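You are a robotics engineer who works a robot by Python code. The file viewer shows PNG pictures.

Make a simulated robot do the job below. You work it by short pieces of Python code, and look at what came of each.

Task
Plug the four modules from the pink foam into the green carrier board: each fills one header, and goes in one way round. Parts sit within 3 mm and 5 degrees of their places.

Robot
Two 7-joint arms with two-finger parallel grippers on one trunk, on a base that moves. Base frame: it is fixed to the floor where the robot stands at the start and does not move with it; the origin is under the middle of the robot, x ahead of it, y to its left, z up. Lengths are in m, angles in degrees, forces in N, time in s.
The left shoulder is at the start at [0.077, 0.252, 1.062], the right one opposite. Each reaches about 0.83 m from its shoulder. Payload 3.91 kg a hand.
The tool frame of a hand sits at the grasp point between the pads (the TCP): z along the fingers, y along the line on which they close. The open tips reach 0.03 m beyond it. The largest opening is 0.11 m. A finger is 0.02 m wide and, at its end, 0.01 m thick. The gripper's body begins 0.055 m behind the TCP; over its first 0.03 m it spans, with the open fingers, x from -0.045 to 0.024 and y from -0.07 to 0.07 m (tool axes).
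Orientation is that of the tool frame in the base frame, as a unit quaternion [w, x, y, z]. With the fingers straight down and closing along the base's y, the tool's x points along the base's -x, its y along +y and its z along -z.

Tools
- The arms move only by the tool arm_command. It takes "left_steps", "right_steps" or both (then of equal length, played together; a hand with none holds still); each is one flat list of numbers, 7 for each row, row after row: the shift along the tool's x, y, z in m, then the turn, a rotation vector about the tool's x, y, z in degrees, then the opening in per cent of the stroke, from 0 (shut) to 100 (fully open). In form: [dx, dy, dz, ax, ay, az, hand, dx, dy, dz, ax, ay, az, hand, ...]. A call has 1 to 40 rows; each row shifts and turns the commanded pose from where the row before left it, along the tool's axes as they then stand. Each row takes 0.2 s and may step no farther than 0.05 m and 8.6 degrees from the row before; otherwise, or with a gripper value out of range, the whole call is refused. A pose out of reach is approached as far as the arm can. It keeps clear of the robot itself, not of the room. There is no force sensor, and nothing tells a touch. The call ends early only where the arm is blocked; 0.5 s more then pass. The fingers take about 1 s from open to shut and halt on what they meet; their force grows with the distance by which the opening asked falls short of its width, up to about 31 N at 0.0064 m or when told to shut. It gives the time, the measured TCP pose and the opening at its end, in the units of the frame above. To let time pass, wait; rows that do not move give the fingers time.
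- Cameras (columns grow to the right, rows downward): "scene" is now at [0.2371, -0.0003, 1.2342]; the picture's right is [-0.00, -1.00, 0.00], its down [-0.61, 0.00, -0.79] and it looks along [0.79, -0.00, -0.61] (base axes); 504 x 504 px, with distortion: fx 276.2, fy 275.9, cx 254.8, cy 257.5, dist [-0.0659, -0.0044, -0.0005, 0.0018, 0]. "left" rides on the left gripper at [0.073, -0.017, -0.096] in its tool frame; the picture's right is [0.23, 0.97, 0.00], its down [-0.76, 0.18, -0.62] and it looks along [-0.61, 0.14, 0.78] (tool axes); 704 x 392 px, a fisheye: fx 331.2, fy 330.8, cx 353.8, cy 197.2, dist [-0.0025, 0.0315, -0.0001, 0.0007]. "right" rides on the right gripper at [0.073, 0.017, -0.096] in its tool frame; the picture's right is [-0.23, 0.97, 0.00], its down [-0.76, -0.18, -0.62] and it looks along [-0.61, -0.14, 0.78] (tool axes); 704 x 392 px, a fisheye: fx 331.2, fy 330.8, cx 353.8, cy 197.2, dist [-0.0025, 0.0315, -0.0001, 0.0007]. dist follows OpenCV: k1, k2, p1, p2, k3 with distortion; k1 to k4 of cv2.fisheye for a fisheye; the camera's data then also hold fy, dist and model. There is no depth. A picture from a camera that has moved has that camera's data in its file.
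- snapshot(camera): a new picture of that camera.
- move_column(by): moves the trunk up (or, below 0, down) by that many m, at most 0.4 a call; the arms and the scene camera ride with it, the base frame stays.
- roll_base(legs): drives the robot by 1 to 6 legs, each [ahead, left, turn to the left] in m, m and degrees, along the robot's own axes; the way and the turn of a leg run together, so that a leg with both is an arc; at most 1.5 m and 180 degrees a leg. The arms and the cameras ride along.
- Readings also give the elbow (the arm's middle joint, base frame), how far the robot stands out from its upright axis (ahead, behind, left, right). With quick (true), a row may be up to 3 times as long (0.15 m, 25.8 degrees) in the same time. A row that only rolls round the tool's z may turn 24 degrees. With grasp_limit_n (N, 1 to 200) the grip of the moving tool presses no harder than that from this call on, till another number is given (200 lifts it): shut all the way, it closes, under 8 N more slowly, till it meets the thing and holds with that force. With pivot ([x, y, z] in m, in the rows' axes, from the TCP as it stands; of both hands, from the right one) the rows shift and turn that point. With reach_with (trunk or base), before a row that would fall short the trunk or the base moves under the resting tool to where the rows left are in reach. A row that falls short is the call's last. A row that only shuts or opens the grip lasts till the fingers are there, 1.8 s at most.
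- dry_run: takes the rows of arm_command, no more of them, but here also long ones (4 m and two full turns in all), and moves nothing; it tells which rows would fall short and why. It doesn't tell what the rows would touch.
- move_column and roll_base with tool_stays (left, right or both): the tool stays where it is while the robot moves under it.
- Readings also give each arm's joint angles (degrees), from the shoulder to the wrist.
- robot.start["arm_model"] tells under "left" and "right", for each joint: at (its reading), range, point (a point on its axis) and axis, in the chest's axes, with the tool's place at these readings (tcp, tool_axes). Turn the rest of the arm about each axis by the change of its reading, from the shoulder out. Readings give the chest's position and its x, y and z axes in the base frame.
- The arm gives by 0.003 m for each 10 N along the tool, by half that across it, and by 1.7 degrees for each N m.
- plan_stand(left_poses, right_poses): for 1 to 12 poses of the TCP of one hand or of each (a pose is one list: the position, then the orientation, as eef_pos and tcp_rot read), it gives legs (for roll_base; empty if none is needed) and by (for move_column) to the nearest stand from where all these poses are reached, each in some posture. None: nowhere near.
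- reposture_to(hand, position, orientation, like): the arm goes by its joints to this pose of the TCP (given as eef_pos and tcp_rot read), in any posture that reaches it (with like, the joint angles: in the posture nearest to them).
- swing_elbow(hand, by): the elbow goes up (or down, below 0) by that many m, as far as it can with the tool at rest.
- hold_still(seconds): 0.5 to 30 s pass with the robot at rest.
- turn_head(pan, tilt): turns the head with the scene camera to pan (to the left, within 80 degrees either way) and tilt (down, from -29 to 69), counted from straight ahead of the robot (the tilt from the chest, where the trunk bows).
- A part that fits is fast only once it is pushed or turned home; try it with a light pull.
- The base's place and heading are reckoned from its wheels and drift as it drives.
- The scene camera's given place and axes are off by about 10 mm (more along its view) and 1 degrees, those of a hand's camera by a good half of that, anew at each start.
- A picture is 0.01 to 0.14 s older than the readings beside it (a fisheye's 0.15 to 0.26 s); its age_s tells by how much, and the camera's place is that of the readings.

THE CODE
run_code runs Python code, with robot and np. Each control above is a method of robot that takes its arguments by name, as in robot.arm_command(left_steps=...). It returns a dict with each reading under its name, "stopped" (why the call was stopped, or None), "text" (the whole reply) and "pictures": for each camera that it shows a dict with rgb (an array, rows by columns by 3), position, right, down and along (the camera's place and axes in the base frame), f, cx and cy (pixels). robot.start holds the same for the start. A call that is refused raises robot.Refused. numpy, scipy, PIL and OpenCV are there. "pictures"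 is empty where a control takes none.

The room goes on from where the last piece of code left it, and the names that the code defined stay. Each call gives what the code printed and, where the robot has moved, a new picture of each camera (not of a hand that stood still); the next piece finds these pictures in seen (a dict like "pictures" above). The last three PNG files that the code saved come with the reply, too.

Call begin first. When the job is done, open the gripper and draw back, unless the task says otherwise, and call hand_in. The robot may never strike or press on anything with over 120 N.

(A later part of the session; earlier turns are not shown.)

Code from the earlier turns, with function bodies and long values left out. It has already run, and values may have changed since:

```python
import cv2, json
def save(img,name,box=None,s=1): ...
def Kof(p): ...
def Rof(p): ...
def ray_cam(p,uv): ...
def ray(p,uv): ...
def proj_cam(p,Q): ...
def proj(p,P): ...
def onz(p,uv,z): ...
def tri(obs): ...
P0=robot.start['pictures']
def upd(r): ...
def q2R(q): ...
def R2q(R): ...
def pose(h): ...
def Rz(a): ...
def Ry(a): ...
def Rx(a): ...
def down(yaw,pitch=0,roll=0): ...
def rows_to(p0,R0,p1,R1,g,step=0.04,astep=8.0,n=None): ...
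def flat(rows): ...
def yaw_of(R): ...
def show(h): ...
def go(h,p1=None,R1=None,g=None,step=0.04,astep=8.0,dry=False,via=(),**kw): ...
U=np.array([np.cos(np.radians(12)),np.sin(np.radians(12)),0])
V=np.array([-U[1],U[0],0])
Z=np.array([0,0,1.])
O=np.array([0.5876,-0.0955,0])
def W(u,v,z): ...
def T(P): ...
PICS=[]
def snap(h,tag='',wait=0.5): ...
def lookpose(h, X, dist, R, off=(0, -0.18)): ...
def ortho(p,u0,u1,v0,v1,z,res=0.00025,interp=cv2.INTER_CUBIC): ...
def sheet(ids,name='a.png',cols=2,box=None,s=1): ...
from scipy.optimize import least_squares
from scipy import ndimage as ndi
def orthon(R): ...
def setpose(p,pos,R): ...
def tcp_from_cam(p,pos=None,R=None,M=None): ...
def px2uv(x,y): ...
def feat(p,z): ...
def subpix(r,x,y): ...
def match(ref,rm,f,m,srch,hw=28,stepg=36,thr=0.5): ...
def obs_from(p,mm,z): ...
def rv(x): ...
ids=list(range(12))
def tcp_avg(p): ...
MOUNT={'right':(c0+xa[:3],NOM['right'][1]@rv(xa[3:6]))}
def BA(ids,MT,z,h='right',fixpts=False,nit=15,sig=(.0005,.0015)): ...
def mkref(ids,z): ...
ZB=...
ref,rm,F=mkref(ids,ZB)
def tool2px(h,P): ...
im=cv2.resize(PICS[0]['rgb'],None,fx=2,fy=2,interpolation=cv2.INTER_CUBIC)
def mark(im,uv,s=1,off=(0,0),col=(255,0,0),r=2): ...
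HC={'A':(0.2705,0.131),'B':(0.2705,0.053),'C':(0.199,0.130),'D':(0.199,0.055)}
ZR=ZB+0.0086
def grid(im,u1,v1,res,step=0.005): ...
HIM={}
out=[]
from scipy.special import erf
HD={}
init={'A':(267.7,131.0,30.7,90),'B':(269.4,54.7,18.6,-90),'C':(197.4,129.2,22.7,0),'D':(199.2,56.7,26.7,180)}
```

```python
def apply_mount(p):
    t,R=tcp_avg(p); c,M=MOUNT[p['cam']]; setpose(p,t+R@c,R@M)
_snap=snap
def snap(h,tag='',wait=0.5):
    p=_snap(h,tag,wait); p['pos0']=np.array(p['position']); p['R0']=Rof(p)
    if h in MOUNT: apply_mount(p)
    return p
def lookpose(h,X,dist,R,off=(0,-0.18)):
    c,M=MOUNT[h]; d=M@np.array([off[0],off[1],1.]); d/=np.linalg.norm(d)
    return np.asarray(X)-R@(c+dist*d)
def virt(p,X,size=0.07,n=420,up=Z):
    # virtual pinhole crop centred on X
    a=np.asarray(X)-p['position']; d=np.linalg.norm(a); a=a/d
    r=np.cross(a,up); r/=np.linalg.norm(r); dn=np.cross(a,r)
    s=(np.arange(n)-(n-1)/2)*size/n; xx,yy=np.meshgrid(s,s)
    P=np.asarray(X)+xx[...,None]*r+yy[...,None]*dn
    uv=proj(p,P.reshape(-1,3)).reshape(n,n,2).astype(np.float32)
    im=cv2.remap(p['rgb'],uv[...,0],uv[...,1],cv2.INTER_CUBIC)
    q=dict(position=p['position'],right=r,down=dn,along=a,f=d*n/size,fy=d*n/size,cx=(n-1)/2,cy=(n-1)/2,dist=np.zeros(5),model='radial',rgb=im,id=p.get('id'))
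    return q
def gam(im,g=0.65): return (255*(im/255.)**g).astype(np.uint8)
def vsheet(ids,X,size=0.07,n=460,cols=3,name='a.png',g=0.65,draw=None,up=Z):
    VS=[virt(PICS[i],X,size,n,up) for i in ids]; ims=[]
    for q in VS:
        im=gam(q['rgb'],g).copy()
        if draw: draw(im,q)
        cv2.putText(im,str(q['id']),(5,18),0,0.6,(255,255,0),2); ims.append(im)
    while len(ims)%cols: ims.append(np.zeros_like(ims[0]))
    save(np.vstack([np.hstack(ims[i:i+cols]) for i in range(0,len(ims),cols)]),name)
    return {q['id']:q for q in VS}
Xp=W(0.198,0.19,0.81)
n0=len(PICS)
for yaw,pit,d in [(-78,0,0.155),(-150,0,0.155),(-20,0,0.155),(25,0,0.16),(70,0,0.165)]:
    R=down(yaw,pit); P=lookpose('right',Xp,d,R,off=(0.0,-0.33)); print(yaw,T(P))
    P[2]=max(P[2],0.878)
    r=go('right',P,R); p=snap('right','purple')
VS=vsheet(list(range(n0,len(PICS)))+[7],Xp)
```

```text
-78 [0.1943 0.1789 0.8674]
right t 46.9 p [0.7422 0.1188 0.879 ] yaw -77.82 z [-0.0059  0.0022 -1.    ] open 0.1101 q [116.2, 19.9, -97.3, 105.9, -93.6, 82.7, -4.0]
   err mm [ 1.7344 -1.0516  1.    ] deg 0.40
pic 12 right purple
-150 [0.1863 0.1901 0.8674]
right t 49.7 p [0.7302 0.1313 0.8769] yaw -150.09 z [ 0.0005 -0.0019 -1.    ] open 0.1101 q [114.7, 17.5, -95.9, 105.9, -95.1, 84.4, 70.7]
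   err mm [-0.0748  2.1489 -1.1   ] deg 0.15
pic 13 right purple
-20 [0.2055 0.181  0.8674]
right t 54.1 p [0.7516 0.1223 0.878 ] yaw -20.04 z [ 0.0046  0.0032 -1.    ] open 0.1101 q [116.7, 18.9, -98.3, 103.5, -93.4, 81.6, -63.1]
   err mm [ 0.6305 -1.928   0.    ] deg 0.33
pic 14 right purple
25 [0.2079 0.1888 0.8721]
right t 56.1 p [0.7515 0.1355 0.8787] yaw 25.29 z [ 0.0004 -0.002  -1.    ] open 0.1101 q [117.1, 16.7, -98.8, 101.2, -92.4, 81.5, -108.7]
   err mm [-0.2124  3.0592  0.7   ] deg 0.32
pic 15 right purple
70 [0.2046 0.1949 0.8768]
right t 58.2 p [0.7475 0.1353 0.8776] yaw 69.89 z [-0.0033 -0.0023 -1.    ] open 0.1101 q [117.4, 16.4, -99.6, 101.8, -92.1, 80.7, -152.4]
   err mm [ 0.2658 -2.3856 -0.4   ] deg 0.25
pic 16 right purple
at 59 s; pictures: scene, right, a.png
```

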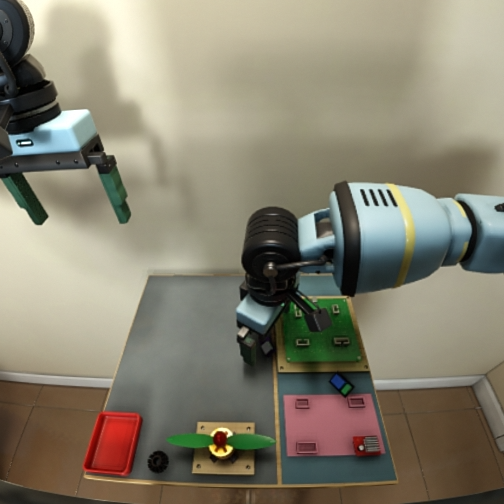

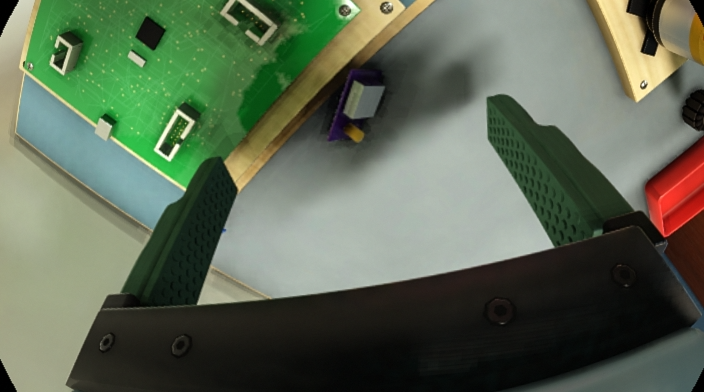

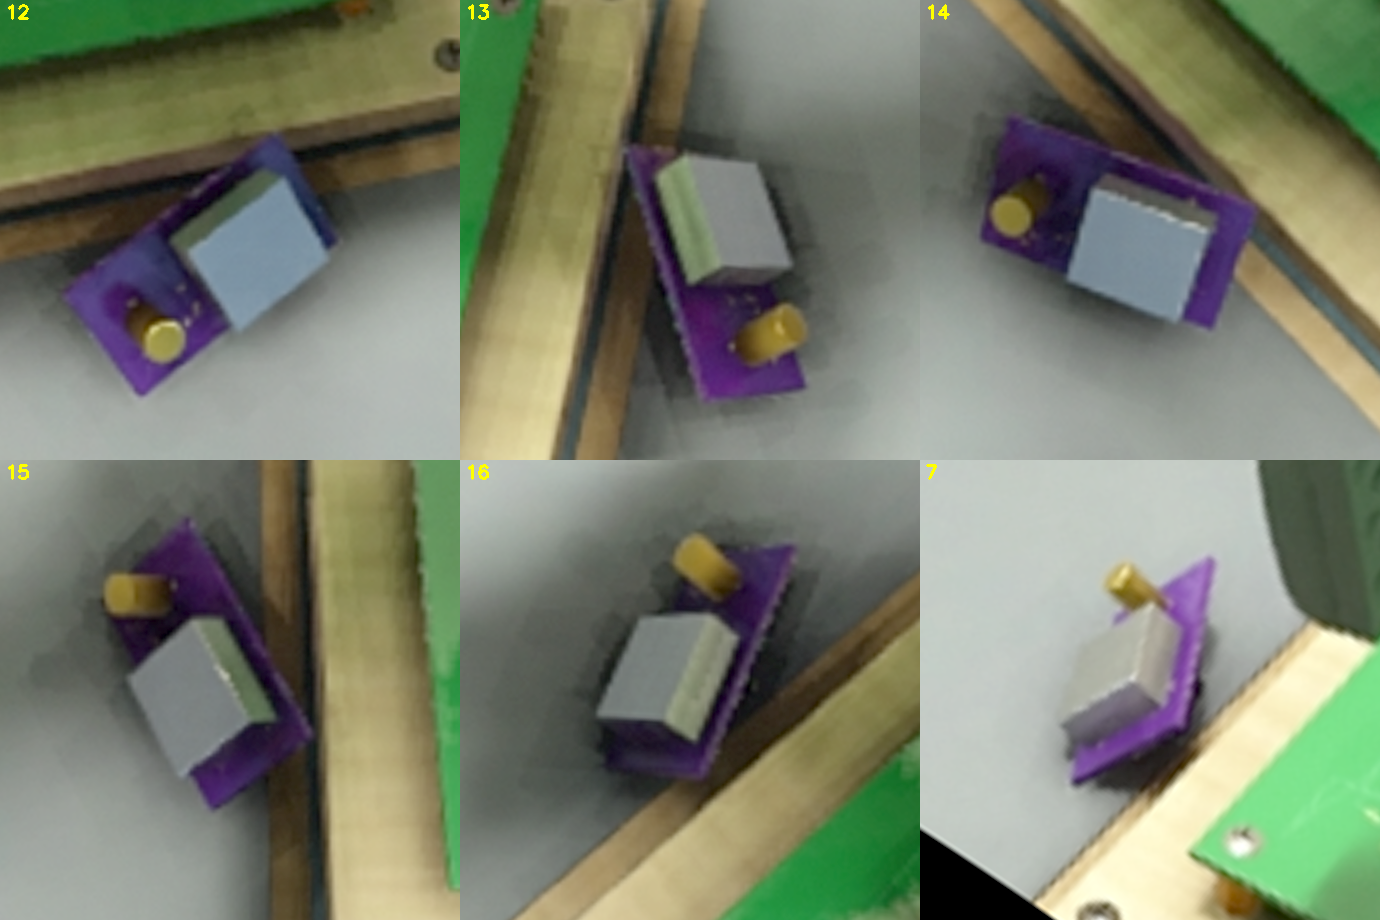

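```python
def triv(VS,d,name=''):
    X,e=tri([(VS[i],uv) for i,uv in d.items()]); print(name,(T(X)*1e3).round(1),'res',np.round([np.linalg.norm(a) for a in e],1)); return X
pu={}
for k,d in dict(HF={12:(66,293),13:(244,400),14:(91,117),15:(187,58),16:(338,86),7:(293,97)},
 LF={12:(141,396),13:(345,387),14:(61,239)},HN={12:(275,133),13:(166,147),14:(337,206),15:(312,276),16:(245,318)},
 LN={12:(338,240),14:(294,329),15:(214,349),16:(146,311)},
 cHF={12:(183,252),14:(181,190),13:(262,269),15:(193,157)},cHN={12:(280,173),14:(295,229),13:(228,154),15:(250,260)},
 cLN={12:(330,256),14:(259,321),13:(298,162),15:(181,316)},cLF={12:(238,331),14:(148,282),13:(331,265),15:(129,220)},
 gold={12:(163,341),14:(92,215),13:(330,323),15:(120,136)}).items(): pu[k]=triv(VS,d,k)
def frame(c_pp,c_pm,c_mp,c_mm):
    # corners (+x+y),(+x-y),(-x+y),(-x-y)
    ex=(c_pp+c_pm-c_mp-c_mm)/2; ey=(c_pp+c_mp-c_pm-c_mm)/2; L,Wd=np.linalg.norm(ex),np.linalg.norm(ey)
    R=orthon(np.stack([ex/L,ey/Wd,np.cross(ex,ey)/L/Wd],1)); return (c_pp+c_pm+c_mp+c_mm)/4,R,L,Wd
RT=np.stack([U,V,Z],1)
cP,RP,L,Wd=frame(pu['LF'],pu['HF'],pu['LN'],pu['HN']); print(T(cP),RT.T@RP,L,Wd,'tilt',np.degrees(np.arccos(RP[2,2])))
for k in pu: print(k,((pu[k]-cP)@RP*1e3).round(1))
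```

```text
HF [224.2 195.8 816. ] res [5.8 5.8 5.2 3.  7.9 2.6]
LF [216.9 210.3 801.8] res [2.8 6.3 6.2]
HN [188.7 177.8 815.5] res [3.9 5.8 5.6 2.6 7.2]
LN [181.3 192.  800.8] res [5.2 4.  4.9 4.6]
cHF [205.8 194.9 819.1] res [ 0.9 12.4  9.2  3.3]
cHN [189.7 187.  820.6] res [ 2.1 11.3 10.9  1.8]
cLN [184.5 197.5 809.9] res [2.6 7.9 8.7 0.6]
cLF [200.3 205.3 808.7] res [0.9 5.9 5.2 0.8]
gold [211.4 206.1 816.1] res [0.9 7.4 5.4 3. ]
[0.2028 0.1939 0.8085] [[ 0.8883 -0.3329 -0.3165]
 [ 0.4591  0.665   0.589 ]
 [ 0.0144 -0.6685  0.7435]] 0.03989751453926539 0.02163637846242967 tilt 41.96688818659674
HF [ 20.  -10.9  -0.1]
LF [19.9 10.6  0.1]
HN [-19.8 -10.7   0.1]
LN [-20.1  11.   -0.1]
cHF [ 3.2 -7.5  7.5]
cHN [-14.7  -8.3   9. ]
cLN [-14.6   7.5   8.9]
cLF [3.1 8.3 7.6]
gold [13.3  0.1 10. ]
at 59 s; pictures: none, as the robot has not moved
```

```python
def localize(p,verbose=True,srch=(14,5),sig=(.0007,.002)):
    # refine the camera pose on the board's dots
    pos0=p['position'].copy(); R0=Rof(p).copy(); x=np.zeros(6)
    for s in srch:
        f,m=feat(p,ZB); mm=match(ref,rm,f,m,s,hw=24,stepg=20,thr=0.45)
        if len(mm)<12:
            if verbose: print('  loc',p['id'],'too few',len(mm))
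            return None
        uv=obs_from(p,mm,ZB); u,v=px2uv(mm[:,0],mm[:,1]); P=O+u[:,None]*U+v[:,None]*V+ZB*Z
        def rep(x): return proj_cam(p,(P-pos0-x[:3])@(rv(x[3:])@R0))-uv
        w=np.ones((len(P),1))
        for it in range(5):
            x=least_squares(lambda x:np.r_[(rep(x)*w/0.3).ravel(),x[:3]/sig[0],x[3:]/sig[1]],x,x_scale=1e-3).x
            w=1/np.sqrt(1+(rep(x)**2).sum(1,keepdims=True)/(0.25 if it>1 else 0.8)**2)
        setpose(p,pos0+x[:3],rv(x[3:])@R0)
    if verbose: print('  loc',p['id'],len(mm),'med px %.2f'%np.median(np.linalg.norm(rep(x),axis=1)),'d mm',(x[:3]*1e3).round(2),'deg',np.degrees(x[3:]).round(2))
    p['loc']=True
    return x
for i in range(12,17): localize(PICS[i])
Xo=W(0.326,0.174,0.812)
n0=len(PICS)
for yaw,pit,d,du in [(45,0,0.165,-0.015),(12,-12,0.165,0),(-35,0,0.16,-0.015),(-78,0,0.16,-0.015)]:
    R=down(yaw,pit); P=lookpose('right',Xo,d,R,off=(0.0,-0.25))+du*U; P[2]=max(P[2],0.88); print(yaw,T(P))
    r=go('right',P,R); p=snap('right','blue'); localize(p)
VS=vsheet(list(range(n0,len(PICS)))+[2,11],Xo)
```

```text
loc 12 321 med px 0.12 d mm [ 0.53 -0.38  0.04] deg [0.07 0.01 0.  ]
  loc 13 237 med px 0.08 d mm [ 0.04 -1.09  0.39] deg [ 0.09 -0.01 -0.07]
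  loc 14 316 med px 0.12 d mm [-0.02  0.8   0.29] deg [0.06 0.07 0.07]
  loc 15 306 med px 0.11 d mm [ 0.58 -0.03  0.04] deg [-0.04  0.11 -0.09]
  loc 16 253 med px 0.11 d mm [-0.19  1.    0.75] deg [-0.1   0.05  0.04]
45 [0.3085 0.1719 0.88  ]
right t 59.9 p [0.8544 0.1398 0.8799] yaw 45.03 z [-0.0055 -0.0023 -1.    ] open 0.1101 q [116.2, 13.1, -97.7, 78.0, -89.6, 82.1, -148.3]
   err mm [ 0.8019  2.9812 -0.1   ] deg 0.34
pic 17 right blue
  loc 17 37 med px 0.24 d mm [0.48 0.55 0.05] deg [ 0.02 -0.03  0.03]
12 [0.3099 0.1736 0.88  ]
right t 61.7 p [0.8542 0.1378 0.8822] yaw 11.98 z [ 0.2088  0.0479 -0.9768] open 0.1101 q [119.0, 16.6, -100.8, 89.6, -101.0, 75.9, -104.9]
   err mm [-0.4635 -0.9845  2.2   ] deg 0.42
pic 18 right blue
  loc 18 182 med px 0.08 d mm [0.88 1.09 0.05] deg [0.13 0.04 0.  ]
-35 [0.3096 0.1743 0.88  ]
right t 64.1 p [0.8555 0.1394 0.8797] yaw -35.38 z [ 0.0007 -0.0044 -1.    ] open 0.1101 q [115.8, 13.1, -96.0, 78.0, -90.9, 83.5, -67.8]
   err mm [ 1.2749  0.0119 -0.3   ] deg 0.46
pic 19 right blue
  loc 19 309 med px 0.08 d mm [0.54 1.09 0.06] deg [ 0.1   0.07 -0.05]
-78 [0.3102 0.1752 0.88  ]
right t 66.2 p [0.8545 0.1406 0.8797] yaw -78.14 z [-0.0028 -0.0003 -1.    ] open 0.1101 q [116.2, 13.2, -96.5, 78.2, -90.3, 82.8, -25.1]
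   err mm [-0.1221  0.2637 -0.3   ] deg 0.22
pic 20 right blue
  loc 20 251 med px 0.15 d mm [ 0.15  0.47 -0.01] deg [-0.   -0.05 -0.01]
at 67 s; pictures: scene, right, a.png
```

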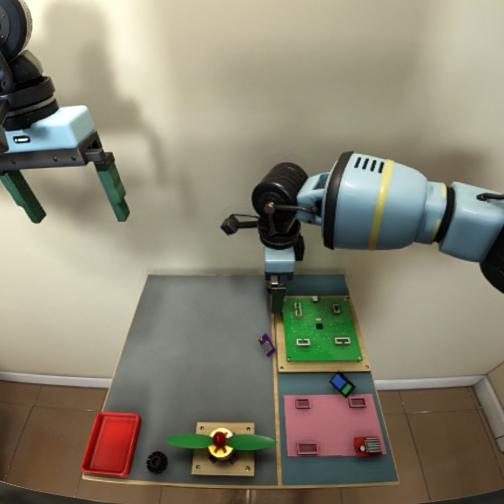

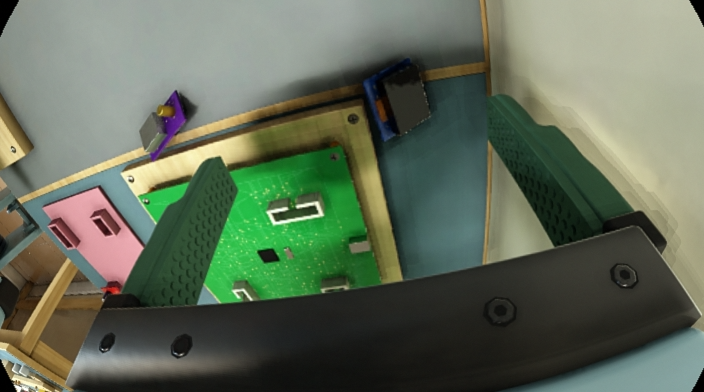

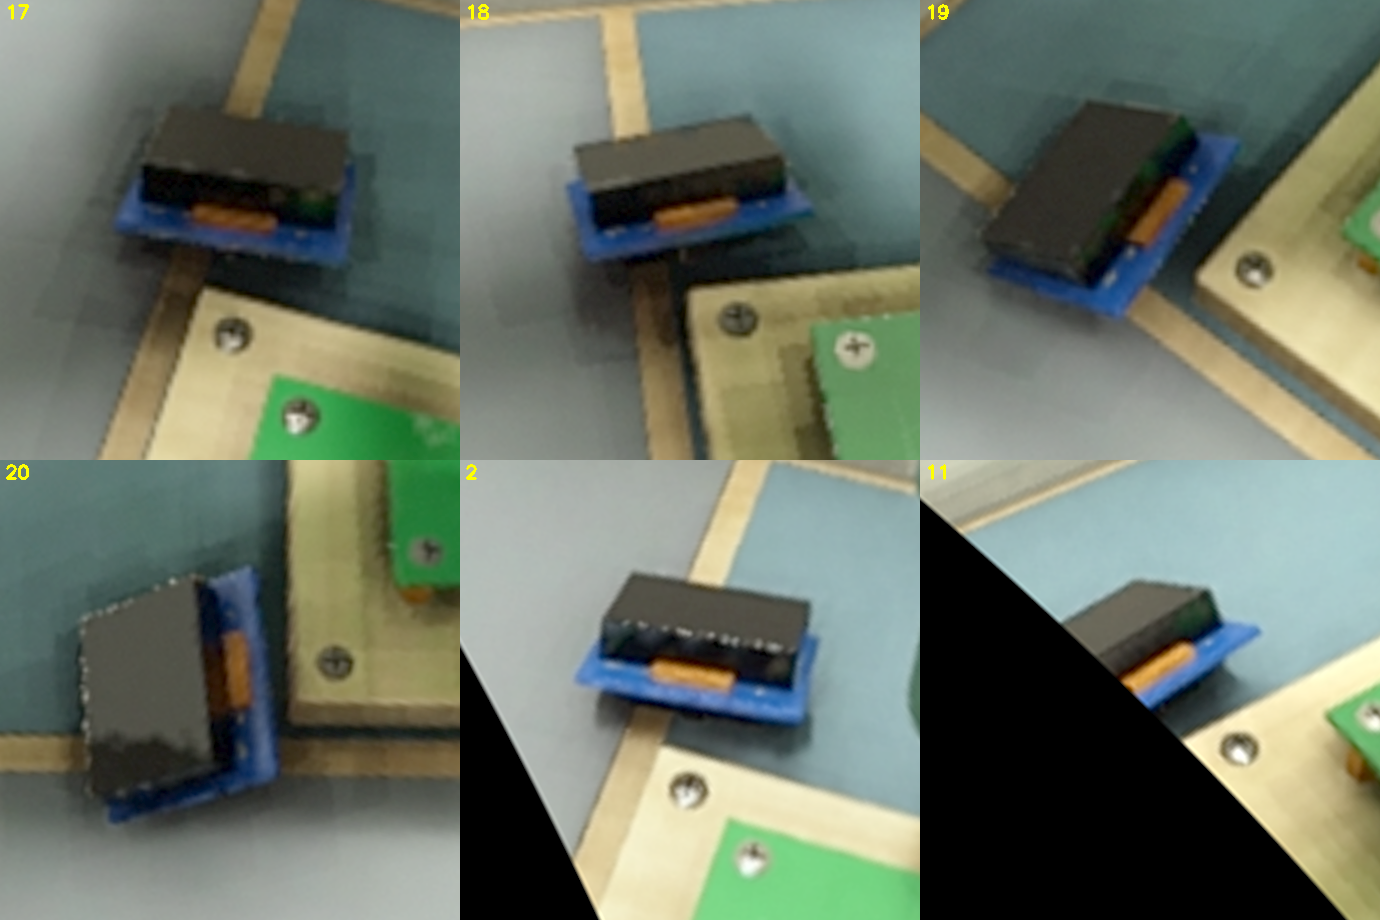

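```python
bl={}
for k,d in dict(HL={17:(115,230),18:(126,262),19:(201,319),20:(279,322),2:(116,223)},HR={17:(348,264),18:(357,210),19:(320,140),20:(252,107),2:(343,262),11:(341,171)},
 LL={18:(106,183),19:(68,268),20:(109,364)},LR={17:(356,165),2:(359,176)},
 dHL={17:(142,163),18:(129,193),19:(160,279),20:(213,309),2:(141,164)},dHR={17:(338,192),18:(325,154),19:(265,114),20:(193,116),2:(341,190)},
 dLL={17:(173,106),18:(113,146),19:(62,242),20:(91,338),2:(172,113)},dLR={17:(348,130),18:(290,117),19:(167,101),20:(82,160),2:(349,141)}).items(): bl[k]=triv(VS,d,k)
cO,RO,L,Wd=frame(bl['HL'],bl['LL'],bl['HR'],bl['HR']+bl['LL']-bl['HL']); print(T(cO),RT.T@RO,L,Wd,'tilt',np.degrees(np.arccos(RO[2,2])))
for k in bl: print(k,((bl[k]-cO)@RO*1e3).round(1))
Xr=W(0.135,0.05,0.815)
go('right',W(0.20,0.10,0.91),down(-78))
n0=len(PICS)
for yaw,pit,d in [(-78,0,0.17),(-130,0,0.17),(-180,0,0.17),(-230,0,0.17)]:
    R=down(yaw,pit); P=lookpose('right',Xr,d,R,off=(0.0,-0.25)); P[2]=max(P[2],0.895); print(yaw,T(P))
    r=go('right',P,R); p=snap('right','relay'); localize(p)
VS=vsheet(list(range(n0,len(PICS)))+[3,4],Xr)
```

```text
HL [318.9 189.7 816.7] res [1.1 2.2 3.1 3.9 2. ]
HR [323.  155.4 817. ] res [1.8 3.5 2.5 1.6 2.7 1.6]
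LL [344.3 192.4 802.8] res [0.1 2.2 2.1]
LR [347.8 158.6 803.3] res [0.3 0.3]
dHL [328.1 188.8 819.9] res [ 6.8  5.3 12.4  5.   1.5]
dHR [331.7 159.  820.9] res [1.7 0.9 2.1 2.1 2.9]
dLL [346.5 190.4 808.9] res [4.7 2.7 5.9 0.9 0.9]
dLR [349.7 161.1 809.2] res [3.1 3.1 1.2 0.4 1.6]
[0.3336 0.1739 0.8099] [[-0.1166 -0.8739  0.4719]
 [ 0.9931 -0.0965  0.0666]
 [-0.0126  0.4764  0.8791]] 0.03452049769917779 0.029035464342750183 tilt 28.461922806012627
HL [17.3 14.6 -0. ]
HR [-17.2  14.5  -0. ]
LL [ 17.2 -14.5  -0. ]
LR [-16.8 -14.1  -0.2]
dHL [15.3  8.2  7.1]
dHR [-14.7   8.3   7.8]
dLL [ 14.9 -13.3   6.3]
dLR [-14.6 -13.2   6.1]
right t 67.9 p [0.7631 0.0454 0.9098] yaw -77.91 z [ 0.0087 -0.0019 -1.    ] open 0.1101 q [119.6, 32.8, -95.7, 113.5, -91.2, 85.2, -9.6]
   err mm [ 0.6616  1.5029 -0.2   ] deg 0.52
-78 [0.1351 0.0553 0.895 ]
right t 69.0 p [ 0.7069 -0.0132  0.8953] yaw -77.82 z [-0.0034  0.0053 -1.    ] open 0.1101 q [117.9, 43.6, -97.9, 129.9, -95.1, 83.6, -3.7]
   err mm [-1.3104  0.1328  0.3   ] deg 0.40
pic 21 right relay
  loc 21 220 med px 0.09 d mm [ 0.04 -0.23 -0.21] deg [ 0.01  0.01 -0.06]
-130 [0.1392 0.0532 0.895 ]
right t 71.2 p [ 0.7136 -0.0141  0.8936] yaw -130.31 z [-0.0018 -0.0008 -1.    ] open 0.1101 q [117.2, 43.9, -97.0, 128.9, -95.1, 84.6, 47.4]
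   err mm [ 0.8973  0.4055 -1.4   ] deg 0.33
pic 22 right relay
  loc 22 33 med px 0.28 d mm [-0.58 -1.05 -0.48] deg [-0.07  0.03 -0.04]
-180 [0.1402 0.0488 0.895 ]
right t 73.6 p [ 0.7129 -0.0195  0.8961] yaw 179.89 z [-0.    -0.004 -1.   ] open 0.1101 q [115.4, 44.7, -95.1, 129.1, -95.6, 86.2, 96.5]
   err mm [-1.6497 -0.9172  1.1   ] deg 0.26
pic 23 right relay
  loc 23 194 med px 0.07 d mm [ 0.15 -1.09  0.59] deg [-0.07 -0.16 -0.03]
-230 [0.1374 0.0453 0.895 ]
right t 75.8 p [ 0.7136 -0.023   0.8958] yaw 130.10 z [-0.0018  0.0008 -1.    ] open 0.1101 q [114.1, 45.5, -93.9, 129.2, -96.0, 86.6, 145.8]
   err mm [ 0.9865 -0.3816  0.8   ] deg 0.15
pic 24 right relay
  loc 24 344 med px 0.10 d mm [ 0.18 -0.22 -0.56] deg [-0.02 -0.05 -0.07]
at 76 s; pictures: scene, right, a.png
```

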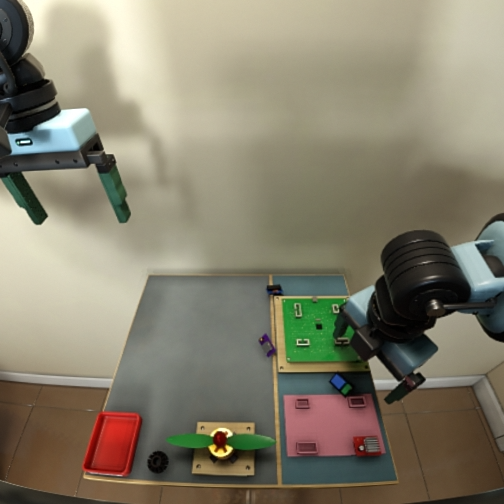

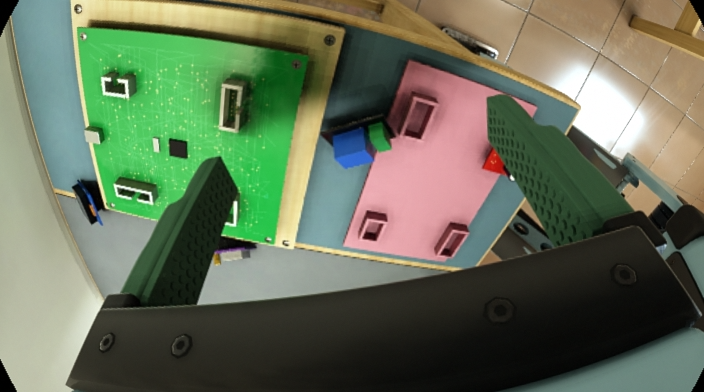

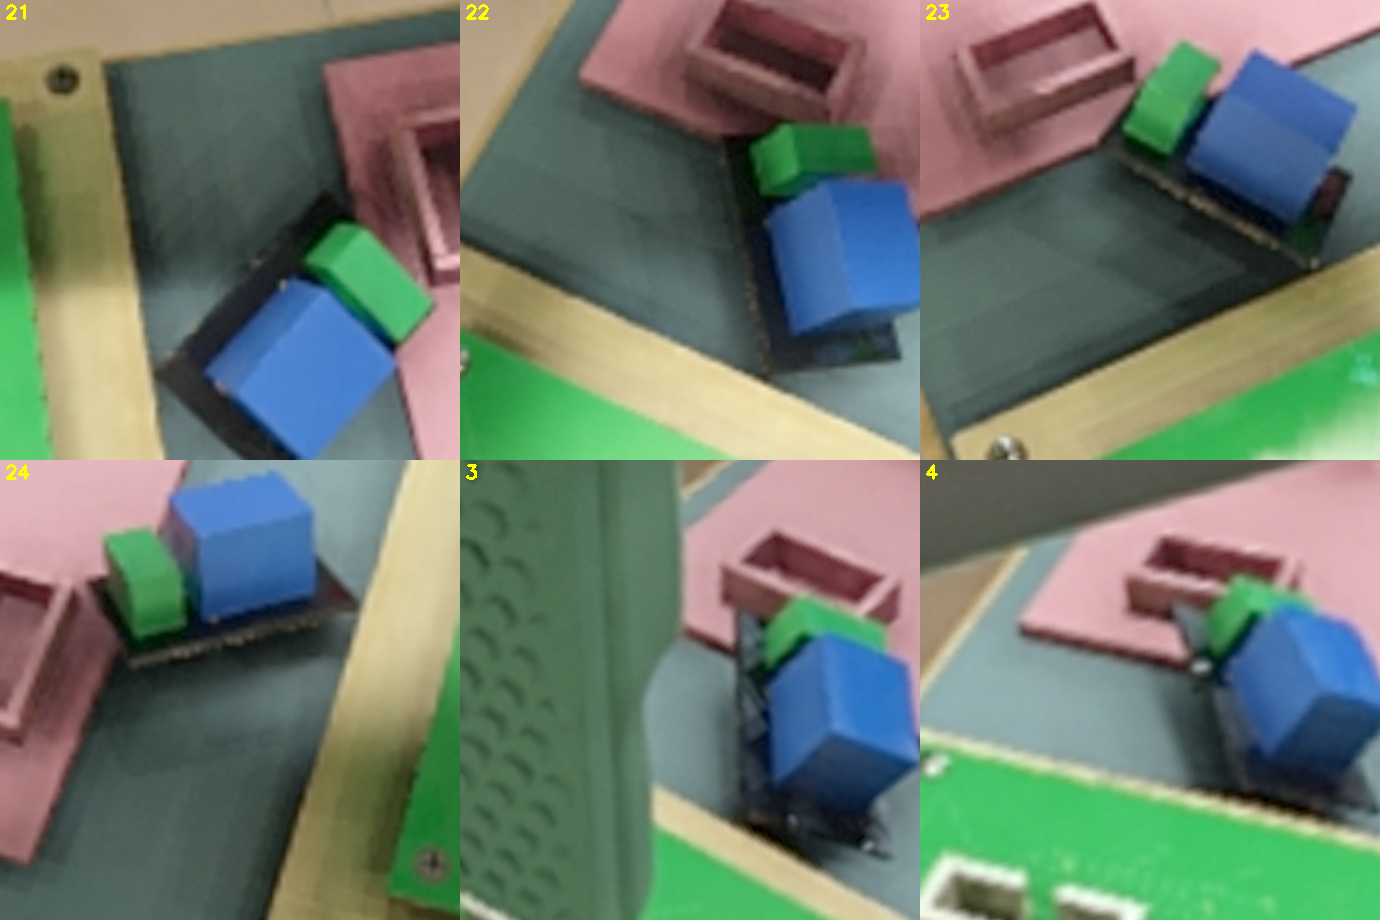

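```python
Xr=W(0.128,0.062,0.815); Xd=W(0.045,0.04,0.825)
n0=len(PICS)
for yaw,X,d in [(-230,Xd,0.17),(-168,Xd,0.17),(-110,Xd,0.17),(-50,Xd,0.17),(12,Xd,0.17),(12,Xr,0.18),(-35,Xr,0.18),(60,Xr,0.18)]:
    R=down(yaw,0); P=lookpose('right',X,d,R,off=(0.0,-0.25)); P[2]=max(P[2],0.905); print(yaw,T(P))
    go('right',P,R,dry=True) if False else None
    r=go('right',P,R); p=snap('right','red/relay'); localize(p)
VS=vsheet([21,22,23,24,30,31,32,26,27],Xr,0.065,name='a.png',g=0.5)
VS2=vsheet(list(range(n0,n0+5))+[22],Xd,0.08,name='b.png')
```

```text
-230 [0.0474 0.0353 0.905 ]
right t 77.1 p [ 0.6432 -0.0454  0.9029] yaw 129.59 z [ 0.0062  0.0037 -1.    ] open 0.1101 q [114.1, 48.7, -94.4, 144.0, -97.4, 87.7, 157.7]
   err mm [16.5407  5.712  -2.1   ] deg 0.59
time: 77.1
left_eef_pos: [0.7349, 0.391, 1.1083]
left_tcp_rot: [0.0, -0.102, 0.995, 0.0]
left_opening: 0.11
left_joint angles: [123.1, 43.2, -67.1, 100.7, -80.5, 115.3, -119.5]
left_elbow: [0.5307, 0.5781, 1.1639]
right_eef_pos: [0.6432, -0.0454, 0.9029]
right_tcp_rot: [-0.003, 0.905, -0.426, 0.002]
right_opening: 0.1101
right_joint angles: [114.1, 48.7, -94.4, 144.0, -97.4, 87.7, 157.7]
right_elbow: [0.7046, -0.3479, 1.1087]
right hand out of reach, approached as far as the arm can: row 3 (row 3: joint 4 at its end (1 is at the shoulder); short by 0.02 m and 0.0 degrees)
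right joints allow a turn about the tool's z of: [10.0, -330.0]
trunk travel left (down, up): [-0.389, 0.126]
robot x, y, heading: [0.3059, 0.0619, 12.0]
stands out: [0.538, 0.295, 0.536, 0.548]
chest position: [0.3533, 0.0719, 1.1337]
chest axes: [[0.8663, 0.1805, -0.4657], [-0.204, 0.979, 0.0], [0.4559, 0.095, 0.8849]]
head pan, tilt: [0.0, 45.0]
pic 25 right red/relay
  loc 25 422 med px 0.10 d mm [-0.17 -0.28  0.31] deg [-0.04 -0.09 -0.05]
-168 [0.0503 0.0399 0.905 ]
right t 78.6 p [ 0.6437 -0.0441  0.9026] yaw 145.34 z [-0.0094 -0.0033 -1.    ] open 0.1101 q [115.9, 48.3, -95.2, 143.8, -95.8, 87.1, 142.0]
   err mm [15.2081  1.8741 -2.4   ] deg 46.66
time: 78.6
left_eef_pos: [0.7349, 0.3909, 1.1086]
left_tcp_rot: [0.0, -0.102, 0.995, 0.0]
left_opening: 0.11
left_joint angles: [123.6, 43.1, -66.9, 100.5, -80.3, 115.6, -119.4]
left_elbow: [0.5318, 0.579, 1.1605]
right_eef_pos: [0.6437, -0.0441, 0.9026]
right_tcp_rot: [0.003, 0.955, -0.298, -0.004]
right_opening: 0.1101
right_joint angles: [115.9, 48.3, -95.2, 143.8, -95.8, 87.1, 142.0]
right_elbow: [0.7089, -0.3427, 1.1118]
right hand out of reach, approached as far as the arm can: row 3 (row 3: joint 4 at its end (1 is at the shoulder); short by 0.004 m and 8.0 degrees)
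right joints allow a turn about the tool's z of: [30.0, -310.0]
trunk travel left (down, up): [-0.389, 0.126]
robot x, y, heading: [0.3059, 0.0619, 12.0]
stands out: [0.538, 0.296, 0.536, 0.547]
chest position: [0.3542, 0.0719, 1.1335]
chest axes: [[0.8647, 0.1802, -0.4689], [-0.204, 0.979, 0.0001], [0.4591, 0.0956, 0.8832]]
head pan, tilt: [0.0, 45.0]
pic 26 right red/relay
  loc 26 369 med px 0.08 d mm [-1.25 -0.68  0.01] deg [-0.01 -0.13 -0.  ]
-110 [0.0479 0.0445 0.905 ]
right t 80.1 p [ 0.6419 -0.0427  0.9028] yaw 167.94 z [-0.0066 -0.0053 -1.    ] open 0.1101 q [115.6, 47.8, -95.0, 143.9, -95.9, 87.4, 120.2]
   err mm [16.734 -0.638 -2.2  ] deg 82.06
time: 80.1
left_eef_pos: [0.735, 0.391, 1.1084]
left_tcp_rot: [0.0, -0.102, 0.995, 0.0]
left_opening: 0.11
left_joint angles: [123.6, 43.1, -66.9, 100.5, -80.3, 115.5, -119.4]
left_elbow: [0.5322, 0.5791, 1.1581]
right_eef_pos: [0.6419, -0.0427, 0.9028]
right_tcp_rot: [0.003, 0.994, -0.105, -0.003]
right_opening: 0.1101
right_joint angles: [115.6, 47.8, -95.0, 143.9, -95.9, 87.4, 120.2]
right_elbow: [0.7099, -0.3414, 1.1107]
right hand out of reach, approached as far as the arm can: row 4 (row 4: joint 4 at its end (1 is at the shoulder); short by 0.004 m and 7.0 degrees)
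right joints allow a turn about the tool's z of: [50.0, -290.0]
trunk travel left (down, up): [-0.389, 0.126]
robot x, y, heading: [0.3059, 0.0619, 12.0]
stands out: [0.538, 0.296, 0.536, 0.544]
chest position: [0.3543, 0.072, 1.1335]
chest axes: [[0.8646, 0.1801, -0.469], [-0.204, 0.979, 0.0], [0.4591, 0.0957, 0.8832]]
head pan, tilt: [0.0, 45.0]
pic 27 right red/relay
  loc 27 97 med px 0.10 d mm [-0.07 -0.67  0.44] deg [-0.06 -0.04  0.06]
-50 [0.0426 0.0447 0.905 ]
right t 81.8 p [ 0.6395 -0.0402  0.9023] yaw -164.49 z [-0.0029 -0.0085 -1.    ] open 0.1101 q [116.2, 47.0, -96.1, 144.0, -96.2, 87.0, 93.5]
   err mm [19.559   2.7242 -2.7   ] deg 114.49
time: 81.8
left_eef_pos: [0.7349, 0.391, 1.1085]
left_tcp_rot: [0.0, -0.102, 0.995, 0.0]
left_opening: 0.11
left_joint angles: [123.2, 43.1, -67.0, 100.6, -80.4, 115.3, -119.5]
left_elbow: [0.5318, 0.579, 1.1608]
right_eef_pos: [0.6395, -0.0402, 0.9023]
right_tcp_rot: [0.004, 0.991, 0.135, -0.002]
right_opening: 0.1101
right_joint angles: [116.2, 47.0, -96.1, 144.0, -96.2, 87.0, 93.5]
right_elbow: [0.7089, -0.3397, 1.1144]
right hand out of reach, approached as far as the arm can: row 4 (row 4: joint 4 at its end (1 is at the shoulder); short by 0.003 m and 4.0 degrees)
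right joints allow a turn about the tool's z of: [80.0, -260.0]
trunk travel left (down, up): [-0.389, 0.126]
robot x, y, heading: [0.3059, 0.0619, 12.0]
stands out: [0.538, 0.295, 0.536, 0.542]
chest position: [0.3545, 0.0722, 1.1329]
chest axes: [[0.866, 0.1804, -0.4664], [-0.204, 0.979, 0.0001], [0.4566, 0.0951, 0.8846]]
head pan, tilt: [0.0, 45.0]
pic 28 right red/relay
  loc 28 too few 0
12 [0.0397 0.0401 0.905 ]
right t 83.3 p [ 0.6386 -0.0406  0.9025] yaw -141.47 z [-0.008  -0.0134 -0.9999] open 0.1101 q [117.5, 46.7, -97.1, 144.0, -95.6, 86.4, 70.7]
   err mm [20.4915  7.4621 -2.5   ] deg 153.46
time: 83.3
left_eef_pos: [0.7349, 0.391, 1.1085]
left_tcp_rot: [0.0, -0.102, 0.995, 0.0]
left_opening: 0.11
left_joint angles: [123.4, 43.1, -66.9, 100.6, -80.3, 115.5, -119.4]
left_elbow: [0.5305, 0.5801, 1.1618]
right_eef_pos: [0.6386, -0.0406, 0.9025]
right_tcp_rot: [0.005, 0.944, 0.33, -0.006]
right_opening: 0.1101
right_joint angles: [117.5, 46.7, -97.1, 144.0, -95.6, 86.4, 70.7]
right_elbow: [0.7142, -0.3351, 1.1195]
right hand out of reach, approached as far as the arm can: row 4 (row 4: joint 4 at its end (1 is at the shoulder); short by 0.003 m and 8.0 degrees)
right joints allow a turn about the tool's z of: [100.0, -240.0]
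trunk travel left (down, up): [-0.389, 0.126]
robot x, y, heading: [0.3059, 0.0619, 12.0]
stands out: [0.538, 0.295, 0.536, 0.541]
chest position: [0.3541, 0.0726, 1.1328]
chest axes: [[0.8652, 0.1803, -0.4679], [-0.204, 0.979, 0.0], [0.4581, 0.0954, 0.8838]]
head pan, tilt: [0.0, 45.0]
pic 29 right red/relay
  loc 29 too few 0
12 [0.1186 0.0629 0.905 ]
right t 88.1 p [ 0.6897 -0.0083  0.9052] yaw 12.40 z [-0.0016 -0.0042 -1.    ] open 0.1101 q [121.1, 41.9, -99.4, 132.3, -93.0, 83.3, -90.2]
   err mm [-0.8071  1.025   0.2   ] deg 0.48
pic 30 right red/relay
  loc 30 364 med px 0.16 d mm [ 0.52  0.04 -0.43] deg [-0.03  0.    0.09]
-35 [0.1222 0.0695 0.905 ]
right t 90.4 p [ 0.6921 -0.0033  0.9054] yaw -34.91 z [ 0.0006  0.0019 -1.    ] open 0.1101 q [120.0, 41.2, -97.8, 131.3, -92.9, 83.9, -43.2]
   err mm [-0.606 -1.198  0.4  ] deg 0.14
pic 31 right red/relay
  loc 31 266 med px 0.10 d mm [0.84 0.32 0.22] deg [-0.1   0.1  -0.03]
60 [0.121  0.0556 0.905 ]
right t 93.7 p [ 0.6963 -0.0146  0.9062] yaw 60.10 z [ 0.0055 -0.0015 -1.    ] open 0.1101 q [121.4, 43.4, -99.9, 132.2, -93.3, 82.9, -139.6]
   err mm [1.8763 1.3562 1.2   ] deg 0.34
pic 32 right red/relay
  loc 32 399 med px 0.17 d mm [-0.22  0.03 -0.04] deg [-0.03  0.02  0.1 ]
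at 94 s; pictures: scene, right, a.png, b.png
```

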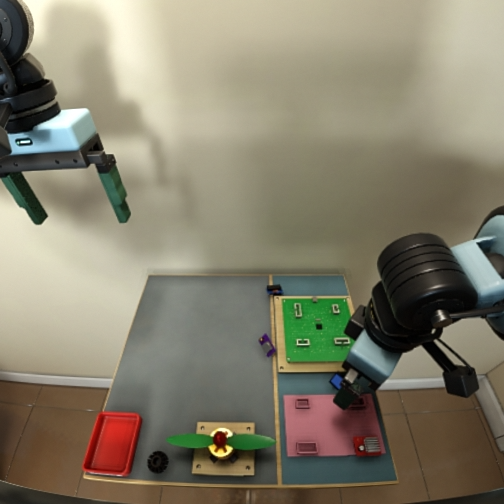

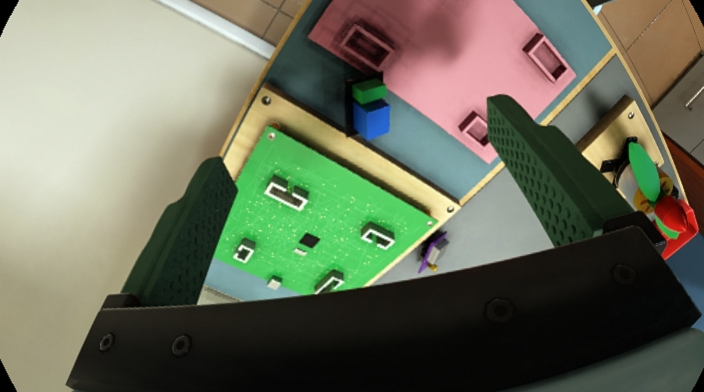

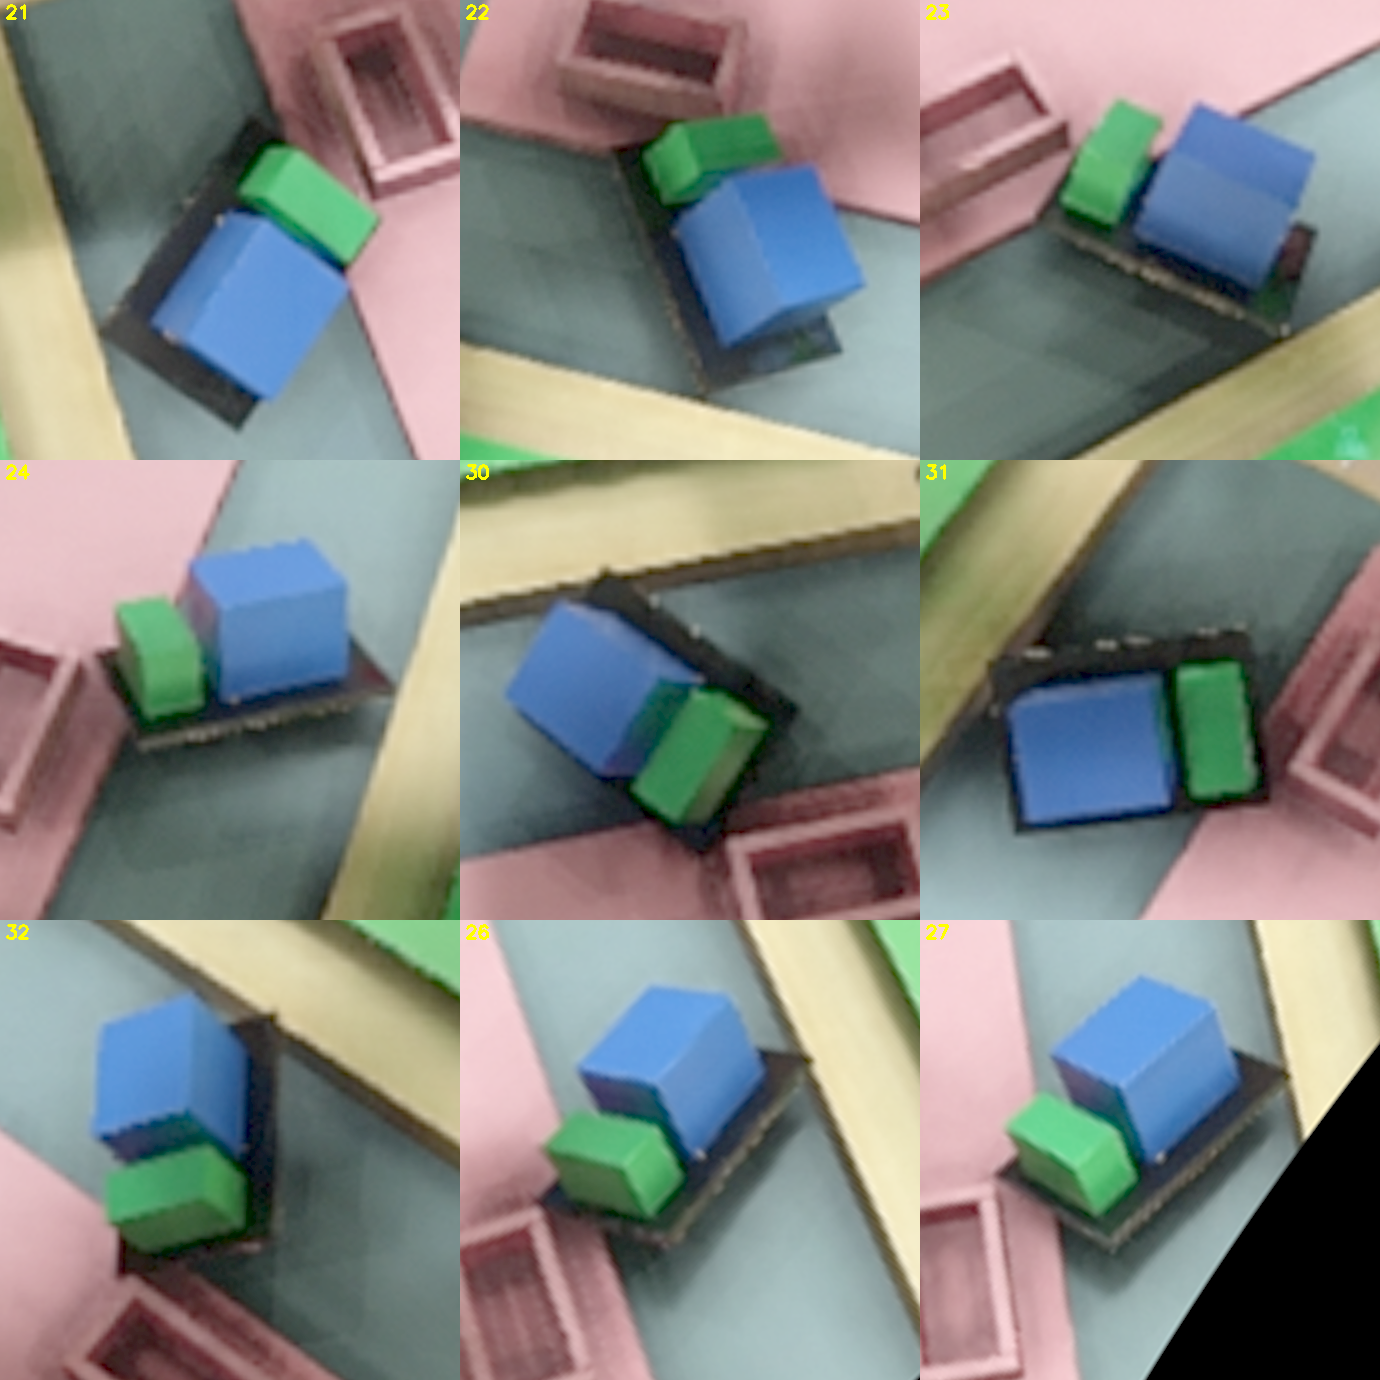

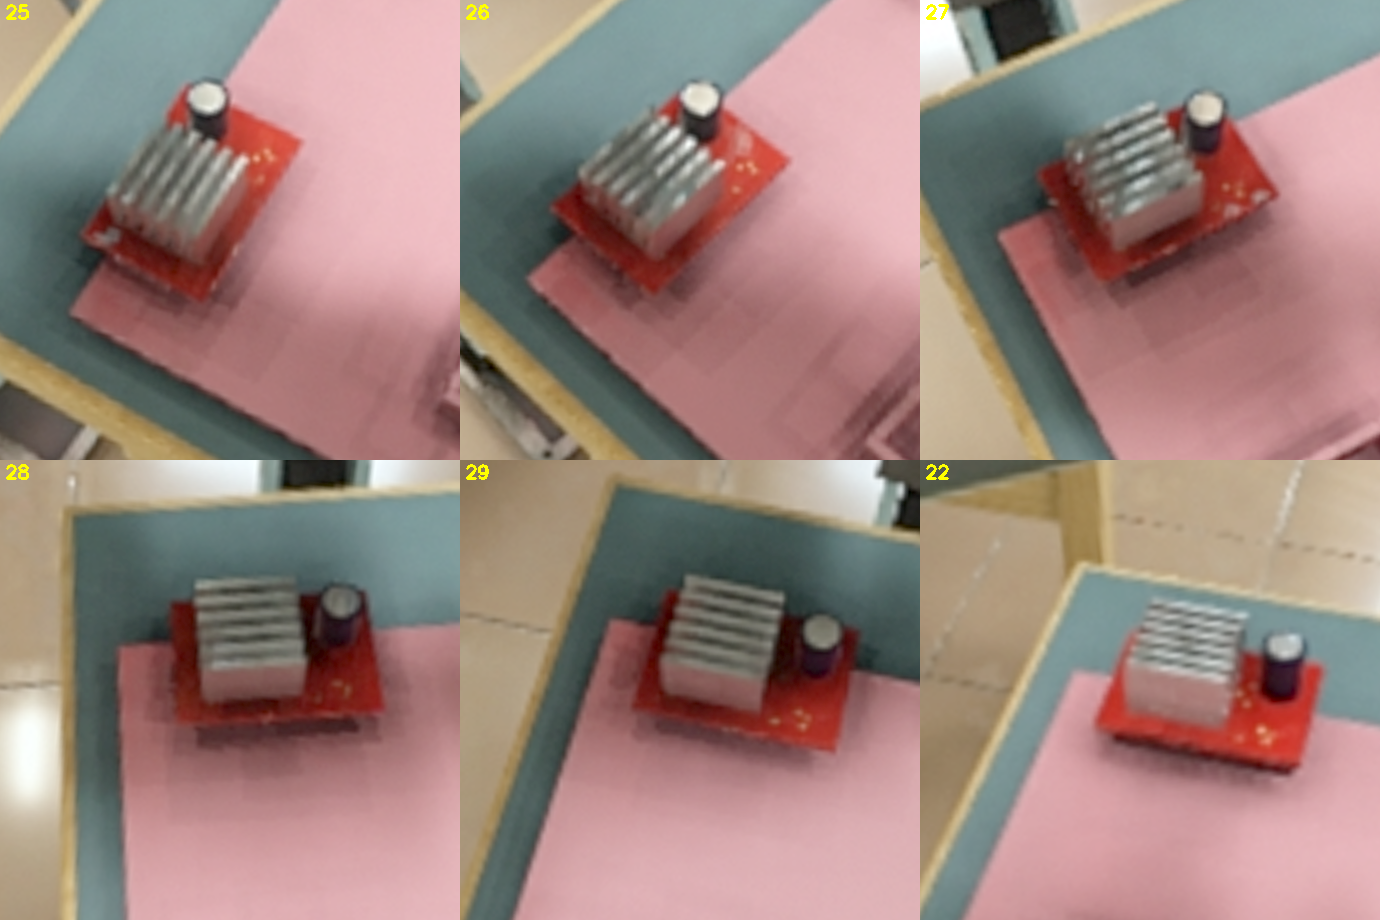

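```python
rl={}
for k,d in dict(HB={21:(101,334),22:(248,393),23:(368,333),24:(396,230),30:(146,108),31:(70,204),32:(277,95),26:(353,139),27:(369,153)},
 HG={21:(255,117),22:(155,152),23:(118,223),24:(138,284),30:(339,248),31:(330,170),26:(202,320),27:(190,323)},
 LB={21:(241,428),22:(383,350),23:(396,232),31:(96,374)},LG={24:(94,192),30:(247,393),31:(351,338),26:(80,280),27:(77,252)},
 cHB={22:(320,314),23:(378,203),24:(343,121),27:(292,82),32:(192,74),30:(103,141)},cHG={21:(264,219),22:(274,173),23:(248,158),24:(222,148),26:(199,161),27:(203,171),32:(189,187)},
 cLG={21:(347,279),22:(351,165),23:(278,102),24:(190,103),26:(120,151),27:(132,137),32:(94,210)},cLB={21:(269,399),22:(404,284),23:(396,157),24:(304,78),26:(191,65),27:(222,55),32:(100,106),30:(46,235)},
 g1={21:(381,216),22:(305,115),23:(199,98),26:(86,227),27:(87,211)},g2={21:(296,148),22:(221,123),26:(165,243),27:(158,248)}).items(): rl[k]=triv(VS,d,k)
cR,RR,L,Wd=frame(rl['LB'],rl['HB'],rl['LG'],rl['HG']); print(T(cR),RT.T@RR,L,Wd,'tilt',np.degrees(np.arccos(RR[2,2])))
for k in rl: print(k,((rl[k]-cR)@RR*1e3).round(1))
rd={}
for k,d in dict(FR={25:(82,239),26:(91,207),27:(117,176),28:(171,143),29:(208,131)},BR={25:(204,298),26:(195,293),27:(187,281),28:(175,262),29:(173,247),22:(174,265)},
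 BL={25:(304,141),26:(331,159),27:(359,194),28:(385,249),29:(374,289),22:(382,303)},FL={25:(185,85),28:(364,131),29:(398,171),22:(403,205)},
 cap={25:(207,96),26:(241,97),27:(286,106),28:(340,141),29:(361,172),22:(365,185)},hBR={28:(203,203),29:(200,203),22:(208,210),27:(190,222)},hBL={28:(306,198),29:(309,215),22:(315,219),27:(281,176)}).items(): rd[k]=triv(VS2,d,k)
cD,RDm,L,Wd=frame(rd['FL'],rd['BL'],rd['FR'],rd['BR']); print(T(cD),RT.T@RDm,L,Wd,'tilt',np.degrees(np.arccos(RDm[2,2])))
for k in rd: print(k,((rd[k]-cD)@RDm*1e3).round(1))
out=[]
for z in (0.803,0.811):
    A=np.array([ortho(PICS[i],0.02,0.17,0.0,0.175,z,0.00025) for i in (10,11,21,22,23,24,25,26,27,32)])
    out.append(grid(np.median(A,0).astype(np.uint8),0.17,0.175,0.00025,0.01))
save(np.hstack(out),'a.png')
```

```text
HB [150.1  70.3 813.7] res [3.3 0.3 5.1 1.  2.7 2.1 2.5 1.3 2.2]
HG [120.   48.5 818.6] res [4.5 5.5 5.1 2.8 4.6 2.5 5.9 1.6]
LB [135.3  86.9 801.7] res [3.5 1.4 2.1 0.9]
LG [105.9  64.5 808.6] res [1.5 2.3 2.1 1.2 0.7]
cHB [139.8  77.6 826. ] res [11.1  5.3  5.3  2.8  0.2  3.9]
cHG [125.1  66.6 828.3] res [2.  6.9 4.7 1.5 2.8 4.  0.5]
cLG [116.7  76.4 821.1] res [4.7 2.3 2.8 1.8 2.7 4.2 4.4]
cLB [131.2  87.5 818.4] res [1.4 1.7 2.9 3.9 1.3 1.3 2.6 1.4]
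g1 [108.5  68.  817.4] res [5.9 2.7 3.  3.2 5.2]
g2 [117.4  57.8 825.9] res [3.3 2.5 2.2 4. ]
[0.1279 0.0676 0.8106] [[ 0.7923 -0.5887 -0.1603]
 [ 0.5893  0.6705  0.4507]
 [-0.1579 -0.4515  0.8782]] 0.03752333280294067 0.024449936827789853 tilt 28.576661194984702
HB [ 18.8 -12.7   0.3]
HG [-18.7 -11.8  -0.3]
LB [18.8 12.6 -0.3]
LG [-18.8  11.8   0.3]
cHB [13.  -7.2 16.1]
cHG [-5.5 -7.  15.5]
cLG [-5.3  7.7 15. ]
cLB [13.2  7.9 15.2]
g1 [-16.2   8.7   9.3]
g2 [-16.5  -7.3  10.7]
FR [ 19.1  29.8 812.8] res [1.4 1.9 2.2 4.3 2.3]
BR [ 45.8  30.1 814.8] res [2.4 0.3 3.9 0.8 2.7 2.2]
BL [ 45.7  67.6 814.7] res [0.6 0.7 1.6 5.  4.7 1.3]
FL [ 19.7  67.5 814.1] res [2.3 4.3 2.7 0.9]
cap [ 28.6  60.8 826. ] res [2.  0.9 2.3 4.  4.  0.8]
hBR [ 40.4  34.8 824.8] res [7.8 7.1 2.6 0.5]
hBL [ 39.9  53.5 825.7] res [3.1 4.1 3.6 3.5]
[0.0326 0.0488 0.8141] [[-0.0004 -0.9988 -0.0492]
 [ 0.9999  0.0003 -0.0156]
 [ 0.0156 -0.0492  0.9987]] 0.03764113081109836 0.02641296141490703 tilt 2.960820749997143
FR [-19.   13.6  -0.4]
BR [-18.7 -13.3   0.4]
BL [ 18.9 -13.1  -0.4]
FL [18.8 12.8  0.4]
cap [12.3  3.4 11.9]
hBR [-13.8  -8.3  10.5]
hBL [ 4.9 -7.8 11.2]
at 94 s; pictures: a.png
```

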